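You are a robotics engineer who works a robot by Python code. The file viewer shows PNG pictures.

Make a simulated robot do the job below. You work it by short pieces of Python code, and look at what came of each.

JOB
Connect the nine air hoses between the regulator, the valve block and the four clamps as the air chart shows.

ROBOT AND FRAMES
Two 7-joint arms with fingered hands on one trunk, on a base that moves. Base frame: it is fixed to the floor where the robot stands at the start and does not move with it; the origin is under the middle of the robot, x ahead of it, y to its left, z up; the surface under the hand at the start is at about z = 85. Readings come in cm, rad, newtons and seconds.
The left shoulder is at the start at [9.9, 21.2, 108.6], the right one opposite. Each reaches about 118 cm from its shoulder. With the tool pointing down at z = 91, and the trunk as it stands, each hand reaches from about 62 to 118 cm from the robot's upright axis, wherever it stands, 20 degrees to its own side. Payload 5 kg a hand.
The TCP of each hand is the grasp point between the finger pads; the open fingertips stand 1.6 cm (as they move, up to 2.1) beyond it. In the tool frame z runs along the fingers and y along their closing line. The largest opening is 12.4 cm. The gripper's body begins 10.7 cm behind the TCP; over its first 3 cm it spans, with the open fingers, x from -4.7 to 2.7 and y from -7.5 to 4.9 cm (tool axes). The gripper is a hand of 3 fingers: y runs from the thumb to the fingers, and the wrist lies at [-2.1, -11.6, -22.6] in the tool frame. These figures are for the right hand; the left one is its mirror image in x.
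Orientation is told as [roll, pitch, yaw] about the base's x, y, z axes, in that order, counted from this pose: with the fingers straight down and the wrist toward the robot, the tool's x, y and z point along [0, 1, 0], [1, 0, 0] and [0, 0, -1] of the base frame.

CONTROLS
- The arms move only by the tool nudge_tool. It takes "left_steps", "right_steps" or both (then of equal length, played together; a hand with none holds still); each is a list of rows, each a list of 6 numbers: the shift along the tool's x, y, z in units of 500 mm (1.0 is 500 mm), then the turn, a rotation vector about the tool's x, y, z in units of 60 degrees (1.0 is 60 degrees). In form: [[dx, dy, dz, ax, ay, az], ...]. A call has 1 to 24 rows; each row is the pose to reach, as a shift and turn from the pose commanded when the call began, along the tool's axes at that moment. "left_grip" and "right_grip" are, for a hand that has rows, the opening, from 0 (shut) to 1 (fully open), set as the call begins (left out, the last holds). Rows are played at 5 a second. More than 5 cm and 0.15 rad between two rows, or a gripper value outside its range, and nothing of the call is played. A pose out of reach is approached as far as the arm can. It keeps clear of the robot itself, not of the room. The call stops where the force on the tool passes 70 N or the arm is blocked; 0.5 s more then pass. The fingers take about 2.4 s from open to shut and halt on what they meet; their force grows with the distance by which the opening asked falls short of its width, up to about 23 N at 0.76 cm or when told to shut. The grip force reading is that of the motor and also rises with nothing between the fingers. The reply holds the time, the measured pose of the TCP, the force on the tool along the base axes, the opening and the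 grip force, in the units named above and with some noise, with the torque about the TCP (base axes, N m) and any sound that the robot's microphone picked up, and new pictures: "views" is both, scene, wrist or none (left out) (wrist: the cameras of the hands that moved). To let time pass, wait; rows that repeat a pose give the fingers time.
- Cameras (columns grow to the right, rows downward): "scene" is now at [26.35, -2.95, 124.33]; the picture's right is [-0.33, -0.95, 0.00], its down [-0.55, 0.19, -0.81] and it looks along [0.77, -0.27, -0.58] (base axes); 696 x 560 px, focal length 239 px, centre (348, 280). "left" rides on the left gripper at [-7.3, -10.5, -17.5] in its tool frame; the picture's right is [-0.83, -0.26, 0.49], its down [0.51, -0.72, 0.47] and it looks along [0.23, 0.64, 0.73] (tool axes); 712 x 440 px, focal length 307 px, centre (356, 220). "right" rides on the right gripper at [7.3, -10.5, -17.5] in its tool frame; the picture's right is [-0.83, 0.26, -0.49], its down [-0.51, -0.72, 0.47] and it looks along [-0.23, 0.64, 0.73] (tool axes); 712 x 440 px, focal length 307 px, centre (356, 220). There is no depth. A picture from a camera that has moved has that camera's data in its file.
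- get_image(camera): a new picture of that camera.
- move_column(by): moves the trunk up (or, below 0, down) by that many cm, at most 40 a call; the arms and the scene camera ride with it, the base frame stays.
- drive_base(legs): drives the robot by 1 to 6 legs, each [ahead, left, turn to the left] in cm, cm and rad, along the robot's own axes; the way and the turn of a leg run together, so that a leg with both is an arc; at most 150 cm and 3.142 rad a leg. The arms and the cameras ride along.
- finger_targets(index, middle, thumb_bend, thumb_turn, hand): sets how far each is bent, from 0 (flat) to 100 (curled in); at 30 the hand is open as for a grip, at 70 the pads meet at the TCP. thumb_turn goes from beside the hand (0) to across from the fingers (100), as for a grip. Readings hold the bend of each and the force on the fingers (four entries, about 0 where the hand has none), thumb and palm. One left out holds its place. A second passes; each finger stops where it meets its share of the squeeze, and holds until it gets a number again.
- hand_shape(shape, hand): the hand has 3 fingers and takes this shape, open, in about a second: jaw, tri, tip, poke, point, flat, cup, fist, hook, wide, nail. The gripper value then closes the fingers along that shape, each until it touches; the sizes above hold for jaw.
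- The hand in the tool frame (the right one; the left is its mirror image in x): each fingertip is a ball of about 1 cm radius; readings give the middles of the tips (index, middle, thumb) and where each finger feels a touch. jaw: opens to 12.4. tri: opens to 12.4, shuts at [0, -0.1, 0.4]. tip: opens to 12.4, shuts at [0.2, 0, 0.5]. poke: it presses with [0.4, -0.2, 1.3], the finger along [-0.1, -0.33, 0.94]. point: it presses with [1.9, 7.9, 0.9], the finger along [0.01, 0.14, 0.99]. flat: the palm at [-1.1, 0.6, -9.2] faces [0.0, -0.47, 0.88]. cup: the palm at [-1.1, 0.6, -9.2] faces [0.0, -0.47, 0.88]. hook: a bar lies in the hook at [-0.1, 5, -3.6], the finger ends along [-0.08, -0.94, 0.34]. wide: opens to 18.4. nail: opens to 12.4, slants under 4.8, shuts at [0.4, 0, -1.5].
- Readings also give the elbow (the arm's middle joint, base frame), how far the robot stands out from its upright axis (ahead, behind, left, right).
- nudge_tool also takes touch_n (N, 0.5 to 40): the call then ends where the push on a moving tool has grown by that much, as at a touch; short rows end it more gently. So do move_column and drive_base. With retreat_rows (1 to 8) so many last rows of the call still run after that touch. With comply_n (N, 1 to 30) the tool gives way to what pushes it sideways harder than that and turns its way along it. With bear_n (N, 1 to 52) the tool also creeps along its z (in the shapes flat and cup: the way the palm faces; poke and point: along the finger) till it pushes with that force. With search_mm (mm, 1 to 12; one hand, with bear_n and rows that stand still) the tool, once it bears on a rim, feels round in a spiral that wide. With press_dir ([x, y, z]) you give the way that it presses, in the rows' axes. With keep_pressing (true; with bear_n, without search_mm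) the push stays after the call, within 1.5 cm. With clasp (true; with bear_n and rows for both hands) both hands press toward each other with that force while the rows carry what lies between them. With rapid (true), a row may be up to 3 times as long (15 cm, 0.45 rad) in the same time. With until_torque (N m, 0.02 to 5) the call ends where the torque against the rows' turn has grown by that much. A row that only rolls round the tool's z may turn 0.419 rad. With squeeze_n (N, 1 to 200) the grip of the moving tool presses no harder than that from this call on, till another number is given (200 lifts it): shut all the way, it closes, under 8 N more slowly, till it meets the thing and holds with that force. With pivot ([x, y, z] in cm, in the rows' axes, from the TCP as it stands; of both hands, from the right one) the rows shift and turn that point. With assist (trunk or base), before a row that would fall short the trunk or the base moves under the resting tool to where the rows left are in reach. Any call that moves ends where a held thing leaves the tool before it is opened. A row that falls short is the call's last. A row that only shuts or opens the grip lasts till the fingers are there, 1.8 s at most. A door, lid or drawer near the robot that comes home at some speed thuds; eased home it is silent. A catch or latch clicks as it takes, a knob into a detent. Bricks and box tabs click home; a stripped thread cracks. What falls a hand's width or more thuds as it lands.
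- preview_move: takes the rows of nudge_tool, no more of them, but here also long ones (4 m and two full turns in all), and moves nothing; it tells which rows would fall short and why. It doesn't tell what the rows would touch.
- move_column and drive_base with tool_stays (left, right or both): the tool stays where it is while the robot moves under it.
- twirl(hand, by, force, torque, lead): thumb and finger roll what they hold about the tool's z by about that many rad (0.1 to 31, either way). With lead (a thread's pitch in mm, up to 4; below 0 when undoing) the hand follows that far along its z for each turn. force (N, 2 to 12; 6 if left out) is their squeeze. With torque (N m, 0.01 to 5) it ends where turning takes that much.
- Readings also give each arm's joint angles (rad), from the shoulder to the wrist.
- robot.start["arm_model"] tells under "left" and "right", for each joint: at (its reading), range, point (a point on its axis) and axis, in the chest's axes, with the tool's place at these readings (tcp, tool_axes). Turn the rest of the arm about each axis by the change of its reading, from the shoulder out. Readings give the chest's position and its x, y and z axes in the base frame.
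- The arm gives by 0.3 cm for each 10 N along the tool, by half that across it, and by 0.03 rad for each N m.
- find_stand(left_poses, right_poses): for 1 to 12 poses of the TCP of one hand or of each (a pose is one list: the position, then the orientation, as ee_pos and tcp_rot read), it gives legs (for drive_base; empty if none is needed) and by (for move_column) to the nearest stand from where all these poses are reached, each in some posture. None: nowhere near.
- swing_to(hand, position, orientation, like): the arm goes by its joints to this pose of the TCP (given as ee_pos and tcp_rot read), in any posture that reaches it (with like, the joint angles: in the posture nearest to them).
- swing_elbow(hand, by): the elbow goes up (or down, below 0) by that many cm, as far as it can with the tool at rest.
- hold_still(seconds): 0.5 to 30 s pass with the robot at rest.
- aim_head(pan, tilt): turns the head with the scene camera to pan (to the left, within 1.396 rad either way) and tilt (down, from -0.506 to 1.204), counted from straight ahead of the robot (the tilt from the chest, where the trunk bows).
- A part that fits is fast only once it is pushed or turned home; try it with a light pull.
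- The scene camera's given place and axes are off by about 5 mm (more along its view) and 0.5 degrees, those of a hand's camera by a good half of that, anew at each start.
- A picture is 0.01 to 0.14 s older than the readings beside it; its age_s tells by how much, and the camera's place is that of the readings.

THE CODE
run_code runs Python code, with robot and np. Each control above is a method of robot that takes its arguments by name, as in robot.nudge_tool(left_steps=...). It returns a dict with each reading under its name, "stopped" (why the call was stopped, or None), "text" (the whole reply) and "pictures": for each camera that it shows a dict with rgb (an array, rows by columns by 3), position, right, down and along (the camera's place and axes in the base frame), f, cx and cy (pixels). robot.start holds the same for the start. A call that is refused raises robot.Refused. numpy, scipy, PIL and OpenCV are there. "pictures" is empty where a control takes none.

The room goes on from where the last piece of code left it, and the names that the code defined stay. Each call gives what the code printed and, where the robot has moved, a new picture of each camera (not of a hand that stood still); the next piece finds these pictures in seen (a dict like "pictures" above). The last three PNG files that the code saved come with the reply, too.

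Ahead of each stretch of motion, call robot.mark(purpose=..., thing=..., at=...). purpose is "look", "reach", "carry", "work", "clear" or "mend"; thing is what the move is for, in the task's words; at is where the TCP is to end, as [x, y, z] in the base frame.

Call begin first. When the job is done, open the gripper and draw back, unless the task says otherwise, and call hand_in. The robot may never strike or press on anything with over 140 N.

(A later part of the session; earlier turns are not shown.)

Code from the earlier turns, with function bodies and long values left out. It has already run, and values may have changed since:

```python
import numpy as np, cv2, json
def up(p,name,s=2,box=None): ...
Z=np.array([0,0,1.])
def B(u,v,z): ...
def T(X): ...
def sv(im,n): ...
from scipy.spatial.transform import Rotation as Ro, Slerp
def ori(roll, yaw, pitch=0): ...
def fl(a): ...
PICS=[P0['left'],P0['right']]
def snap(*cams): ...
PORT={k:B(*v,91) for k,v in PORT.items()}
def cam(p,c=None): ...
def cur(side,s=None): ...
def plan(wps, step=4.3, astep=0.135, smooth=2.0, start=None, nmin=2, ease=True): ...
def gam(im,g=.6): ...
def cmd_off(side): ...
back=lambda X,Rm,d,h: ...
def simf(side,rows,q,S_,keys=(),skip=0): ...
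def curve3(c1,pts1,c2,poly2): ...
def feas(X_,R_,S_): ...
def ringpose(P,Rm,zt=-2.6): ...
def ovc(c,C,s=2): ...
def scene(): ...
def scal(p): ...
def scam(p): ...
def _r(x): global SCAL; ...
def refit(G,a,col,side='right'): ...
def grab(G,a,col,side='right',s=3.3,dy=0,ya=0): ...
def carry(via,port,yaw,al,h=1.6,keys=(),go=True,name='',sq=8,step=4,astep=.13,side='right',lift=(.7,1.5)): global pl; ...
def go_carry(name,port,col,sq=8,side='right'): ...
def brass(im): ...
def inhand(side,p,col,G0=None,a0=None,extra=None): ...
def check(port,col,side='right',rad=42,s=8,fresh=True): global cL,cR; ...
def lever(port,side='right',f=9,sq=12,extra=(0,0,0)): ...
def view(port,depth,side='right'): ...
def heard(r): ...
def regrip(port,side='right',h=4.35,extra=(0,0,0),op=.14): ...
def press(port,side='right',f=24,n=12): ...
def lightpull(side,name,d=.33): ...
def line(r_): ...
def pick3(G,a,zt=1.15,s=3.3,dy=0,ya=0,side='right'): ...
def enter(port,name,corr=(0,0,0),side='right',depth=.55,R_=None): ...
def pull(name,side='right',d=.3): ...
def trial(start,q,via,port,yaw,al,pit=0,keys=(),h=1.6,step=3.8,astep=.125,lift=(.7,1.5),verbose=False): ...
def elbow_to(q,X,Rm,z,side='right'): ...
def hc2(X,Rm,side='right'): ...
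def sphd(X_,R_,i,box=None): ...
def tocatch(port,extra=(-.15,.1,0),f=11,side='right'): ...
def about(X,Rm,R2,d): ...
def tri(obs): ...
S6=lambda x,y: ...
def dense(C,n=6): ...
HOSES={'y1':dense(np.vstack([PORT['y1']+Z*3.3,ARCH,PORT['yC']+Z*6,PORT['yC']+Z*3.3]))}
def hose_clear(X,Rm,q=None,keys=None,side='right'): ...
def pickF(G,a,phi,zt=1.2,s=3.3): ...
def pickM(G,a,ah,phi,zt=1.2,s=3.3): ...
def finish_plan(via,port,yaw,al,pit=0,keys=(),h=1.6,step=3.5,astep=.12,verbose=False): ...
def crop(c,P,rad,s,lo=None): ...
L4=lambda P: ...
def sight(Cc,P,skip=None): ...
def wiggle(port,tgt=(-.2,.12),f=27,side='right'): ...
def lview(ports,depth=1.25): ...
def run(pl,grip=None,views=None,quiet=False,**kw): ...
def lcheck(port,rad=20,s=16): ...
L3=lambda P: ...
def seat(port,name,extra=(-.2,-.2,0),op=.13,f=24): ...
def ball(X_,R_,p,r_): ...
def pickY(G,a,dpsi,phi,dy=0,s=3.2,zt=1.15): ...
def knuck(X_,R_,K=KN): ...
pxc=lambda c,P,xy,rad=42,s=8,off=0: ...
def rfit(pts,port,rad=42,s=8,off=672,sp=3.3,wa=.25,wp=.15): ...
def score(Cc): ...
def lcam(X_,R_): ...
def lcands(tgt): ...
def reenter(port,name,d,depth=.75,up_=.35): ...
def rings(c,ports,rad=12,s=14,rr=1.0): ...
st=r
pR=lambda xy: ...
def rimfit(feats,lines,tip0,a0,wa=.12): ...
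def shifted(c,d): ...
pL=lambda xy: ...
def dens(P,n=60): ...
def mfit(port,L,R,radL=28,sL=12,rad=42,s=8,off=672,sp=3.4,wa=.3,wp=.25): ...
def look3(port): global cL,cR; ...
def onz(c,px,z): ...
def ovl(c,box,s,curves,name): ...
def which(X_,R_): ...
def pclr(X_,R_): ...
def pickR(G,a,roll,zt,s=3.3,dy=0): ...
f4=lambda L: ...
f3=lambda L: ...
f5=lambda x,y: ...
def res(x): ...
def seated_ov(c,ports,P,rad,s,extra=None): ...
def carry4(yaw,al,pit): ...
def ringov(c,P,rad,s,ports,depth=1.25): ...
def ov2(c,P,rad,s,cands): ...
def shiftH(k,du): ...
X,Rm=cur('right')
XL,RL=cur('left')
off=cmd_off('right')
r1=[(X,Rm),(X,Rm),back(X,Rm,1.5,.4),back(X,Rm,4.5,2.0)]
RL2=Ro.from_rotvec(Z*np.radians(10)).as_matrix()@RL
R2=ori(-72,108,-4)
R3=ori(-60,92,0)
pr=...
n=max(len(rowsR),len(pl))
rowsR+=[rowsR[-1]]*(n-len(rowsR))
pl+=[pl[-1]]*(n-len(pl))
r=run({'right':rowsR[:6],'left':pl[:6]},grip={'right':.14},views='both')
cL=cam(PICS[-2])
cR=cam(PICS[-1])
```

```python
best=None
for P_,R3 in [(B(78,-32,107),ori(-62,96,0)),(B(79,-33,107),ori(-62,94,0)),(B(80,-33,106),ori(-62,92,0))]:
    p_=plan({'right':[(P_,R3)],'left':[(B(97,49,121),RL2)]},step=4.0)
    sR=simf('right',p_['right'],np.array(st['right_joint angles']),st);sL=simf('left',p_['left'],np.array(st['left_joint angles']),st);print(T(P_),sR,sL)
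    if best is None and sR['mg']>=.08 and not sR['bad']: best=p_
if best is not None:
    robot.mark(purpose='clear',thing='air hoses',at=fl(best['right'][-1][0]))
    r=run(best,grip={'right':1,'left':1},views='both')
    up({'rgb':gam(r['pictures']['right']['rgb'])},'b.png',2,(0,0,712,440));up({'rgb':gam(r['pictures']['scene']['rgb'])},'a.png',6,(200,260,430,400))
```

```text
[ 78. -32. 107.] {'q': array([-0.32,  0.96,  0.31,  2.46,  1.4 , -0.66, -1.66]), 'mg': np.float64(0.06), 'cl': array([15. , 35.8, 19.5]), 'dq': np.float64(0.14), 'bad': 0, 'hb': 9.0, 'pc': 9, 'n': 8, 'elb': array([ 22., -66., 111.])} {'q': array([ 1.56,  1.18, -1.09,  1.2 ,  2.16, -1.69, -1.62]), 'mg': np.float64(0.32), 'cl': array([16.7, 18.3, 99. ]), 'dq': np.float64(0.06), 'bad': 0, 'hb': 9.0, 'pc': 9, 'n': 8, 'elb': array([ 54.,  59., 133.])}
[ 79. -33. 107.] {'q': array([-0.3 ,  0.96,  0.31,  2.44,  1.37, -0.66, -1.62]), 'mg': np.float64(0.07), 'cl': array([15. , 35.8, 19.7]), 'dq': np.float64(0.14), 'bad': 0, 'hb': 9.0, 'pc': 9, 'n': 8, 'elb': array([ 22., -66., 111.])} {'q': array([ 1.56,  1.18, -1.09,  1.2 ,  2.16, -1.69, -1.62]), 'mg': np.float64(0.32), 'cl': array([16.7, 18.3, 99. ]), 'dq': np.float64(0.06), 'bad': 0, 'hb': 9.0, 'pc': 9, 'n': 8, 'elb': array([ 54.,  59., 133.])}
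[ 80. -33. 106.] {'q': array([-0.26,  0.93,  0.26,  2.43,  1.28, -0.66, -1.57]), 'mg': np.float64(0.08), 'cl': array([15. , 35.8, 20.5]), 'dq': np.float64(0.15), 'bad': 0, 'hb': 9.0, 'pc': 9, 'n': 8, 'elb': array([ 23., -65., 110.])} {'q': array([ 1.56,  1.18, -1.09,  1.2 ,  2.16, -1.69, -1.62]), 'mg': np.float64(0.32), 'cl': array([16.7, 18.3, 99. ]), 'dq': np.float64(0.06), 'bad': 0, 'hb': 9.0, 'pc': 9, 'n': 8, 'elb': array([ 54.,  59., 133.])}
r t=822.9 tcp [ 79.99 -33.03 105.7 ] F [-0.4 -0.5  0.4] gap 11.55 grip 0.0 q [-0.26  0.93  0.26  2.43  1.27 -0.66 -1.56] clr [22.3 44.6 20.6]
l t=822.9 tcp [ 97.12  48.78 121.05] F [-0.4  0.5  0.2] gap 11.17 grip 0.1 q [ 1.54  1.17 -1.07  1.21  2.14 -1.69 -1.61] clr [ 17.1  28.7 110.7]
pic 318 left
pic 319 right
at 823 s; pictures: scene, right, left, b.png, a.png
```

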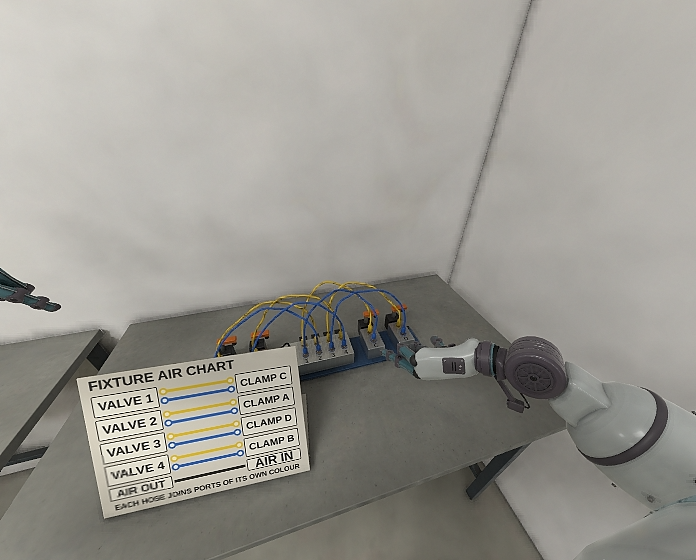

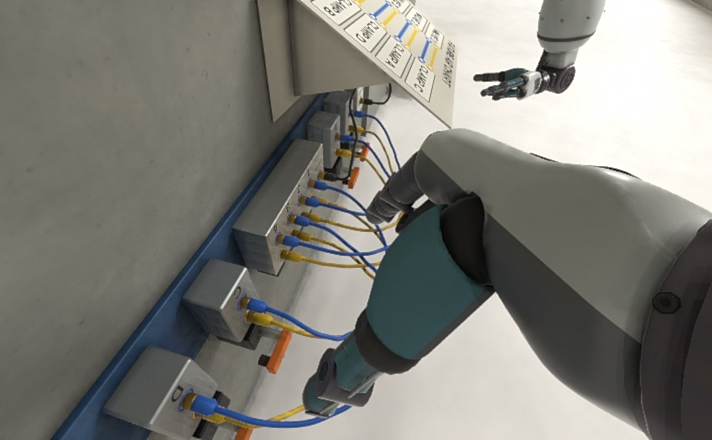

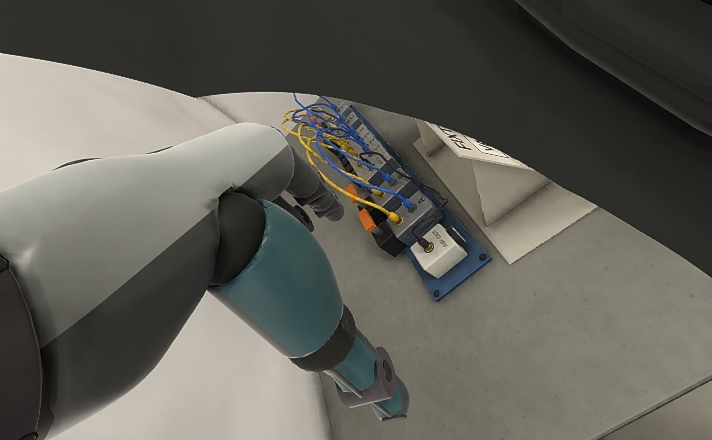

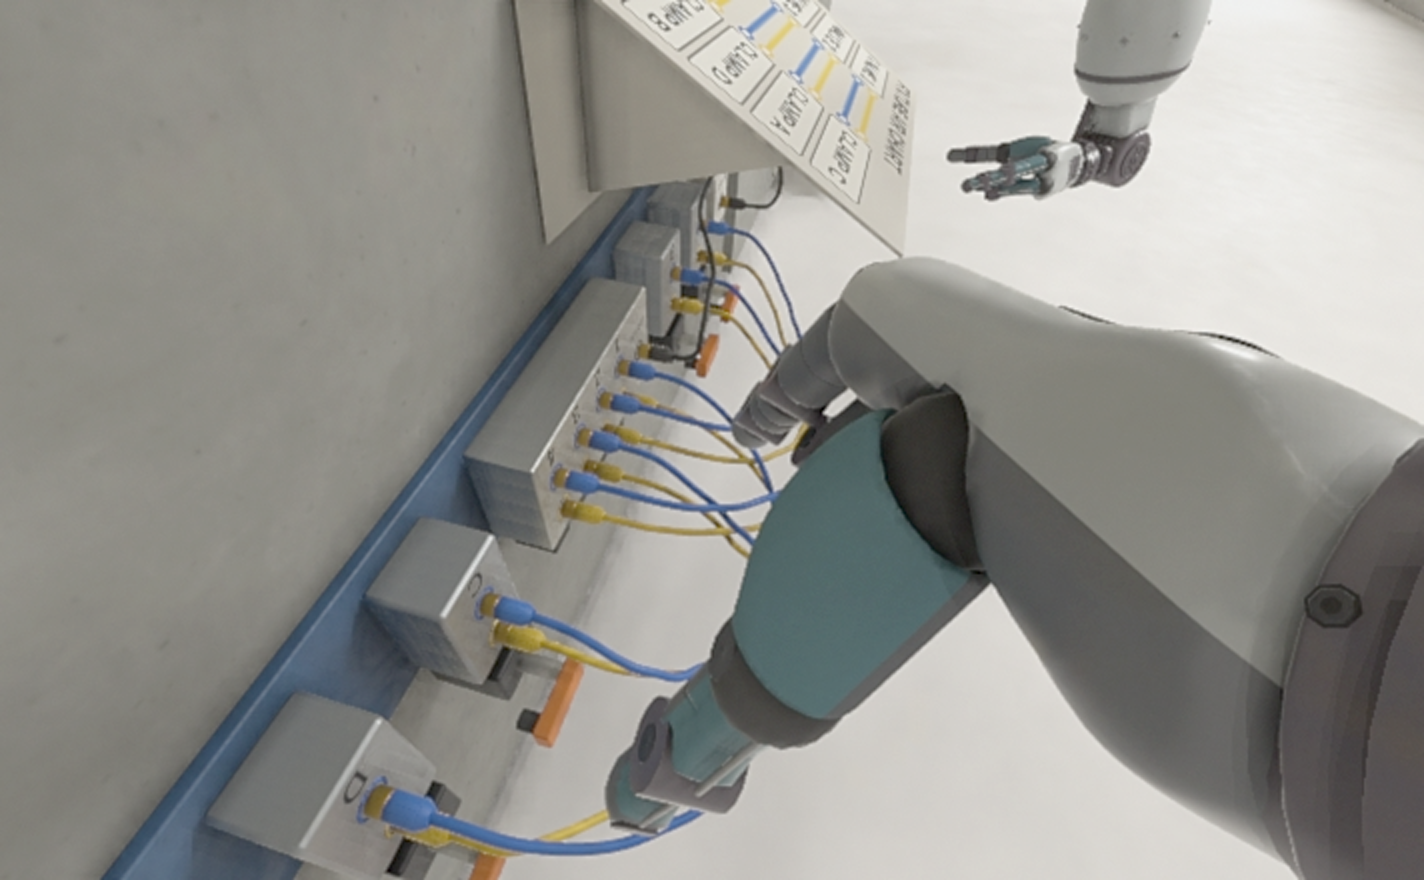

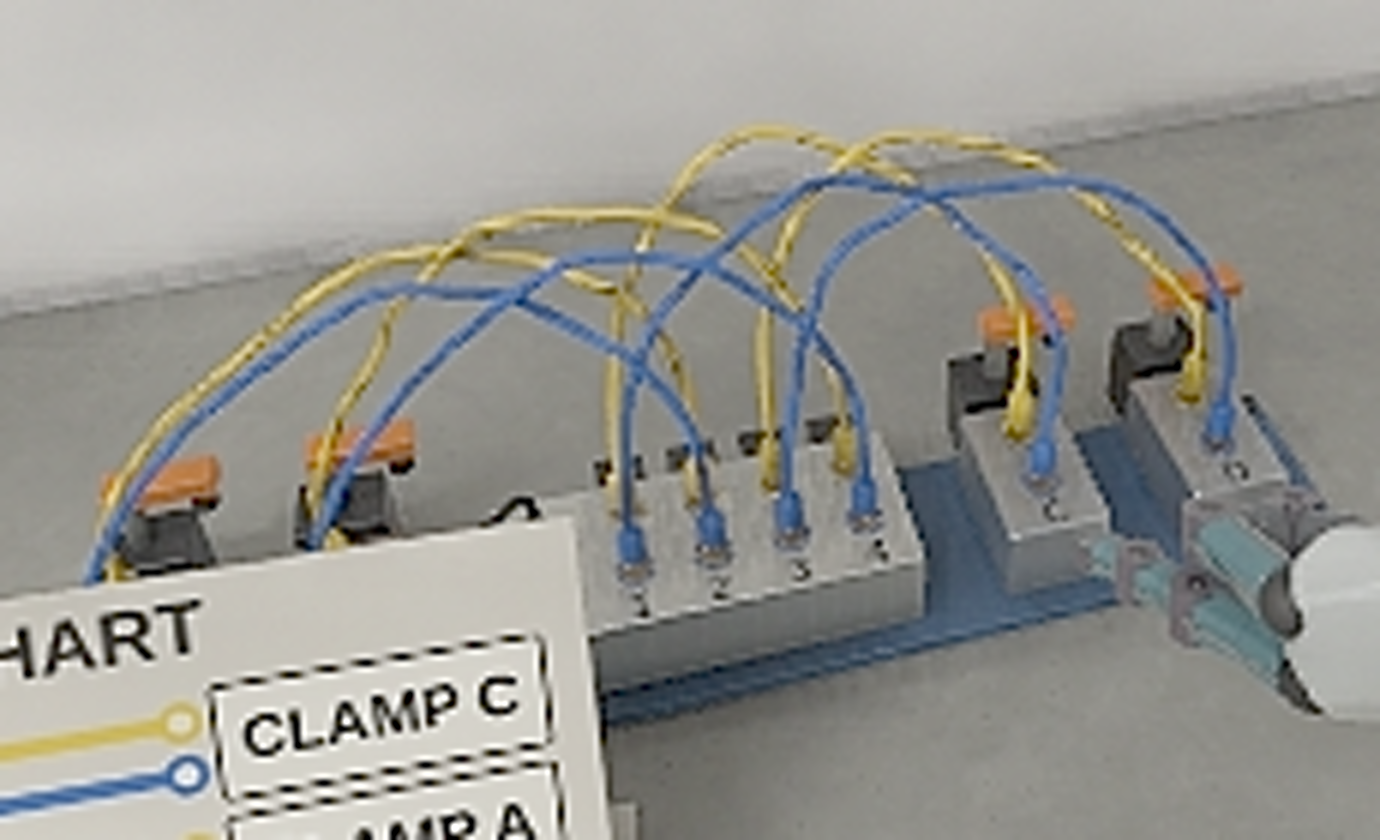

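```python
snap('right');cR=cam(PICS[-1])
sv(np.vstack([np.hstack([seated_ov(cR,[k],PORT[k]+Z*1.4,r_,340//(2*r_)) for k,r_ in(('bC',34),('yC',34),('bD',34),('yD',34))]),np.hstack([seated_ov(cR,[k],PORT[k]+Z*1.4,17,10) for k in('y1','y2','y3','y4')]),np.hstack([seated_ov(cR,[k],PORT[k]+Z*1.4,17,10) for k in('OUT','IN','bA','bB')])]),'a.png')
```

```text
pic 320 right
at 825 s; pictures: a.png
```

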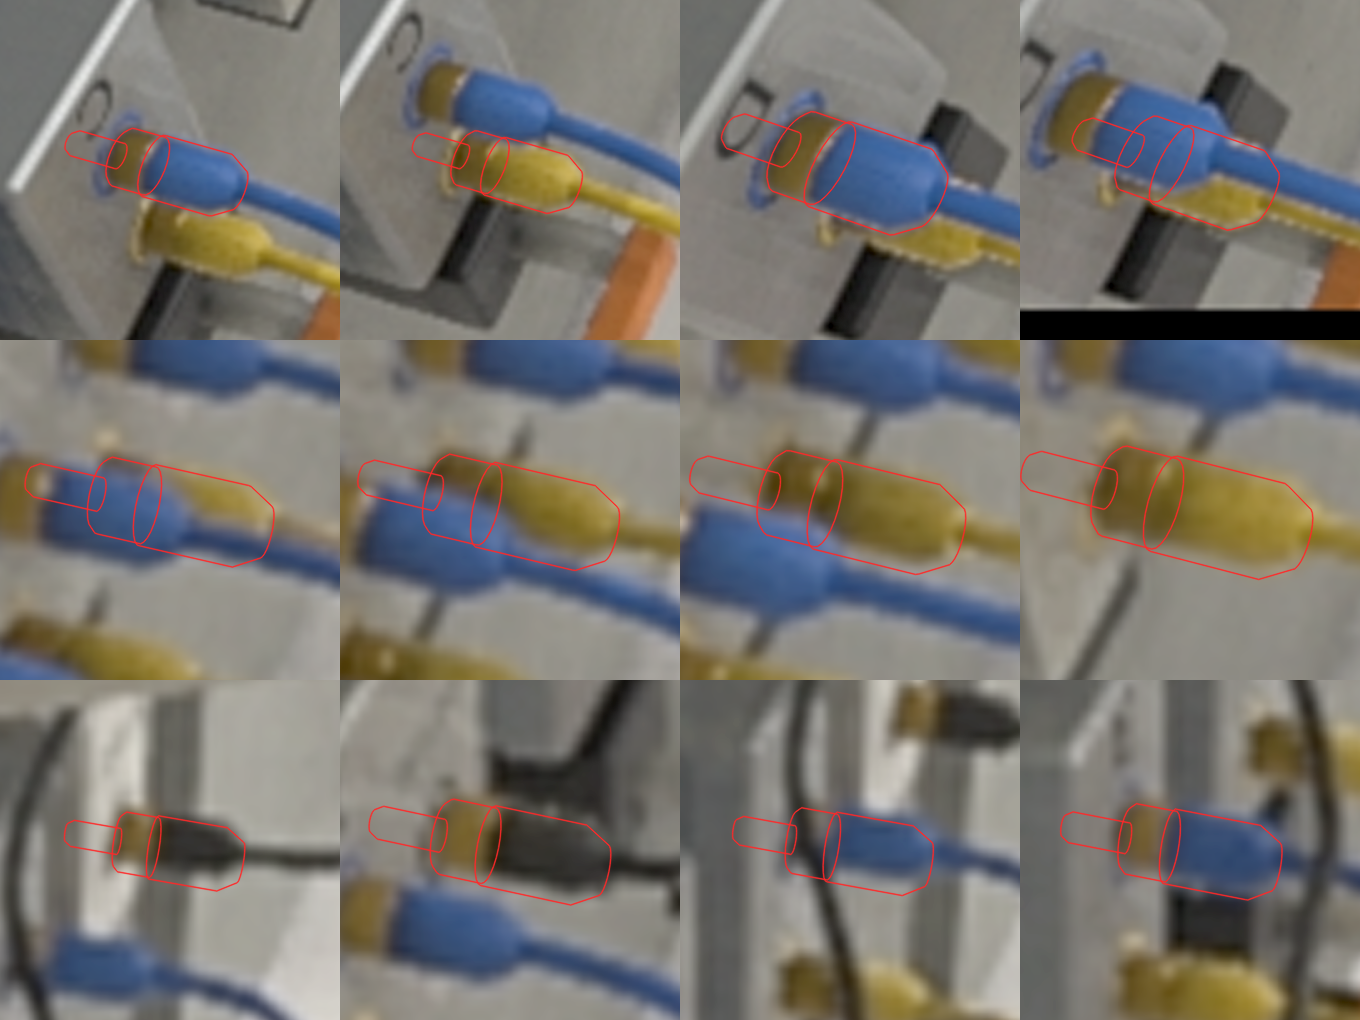

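Request:
hand_in()

```text
Handed in.
```

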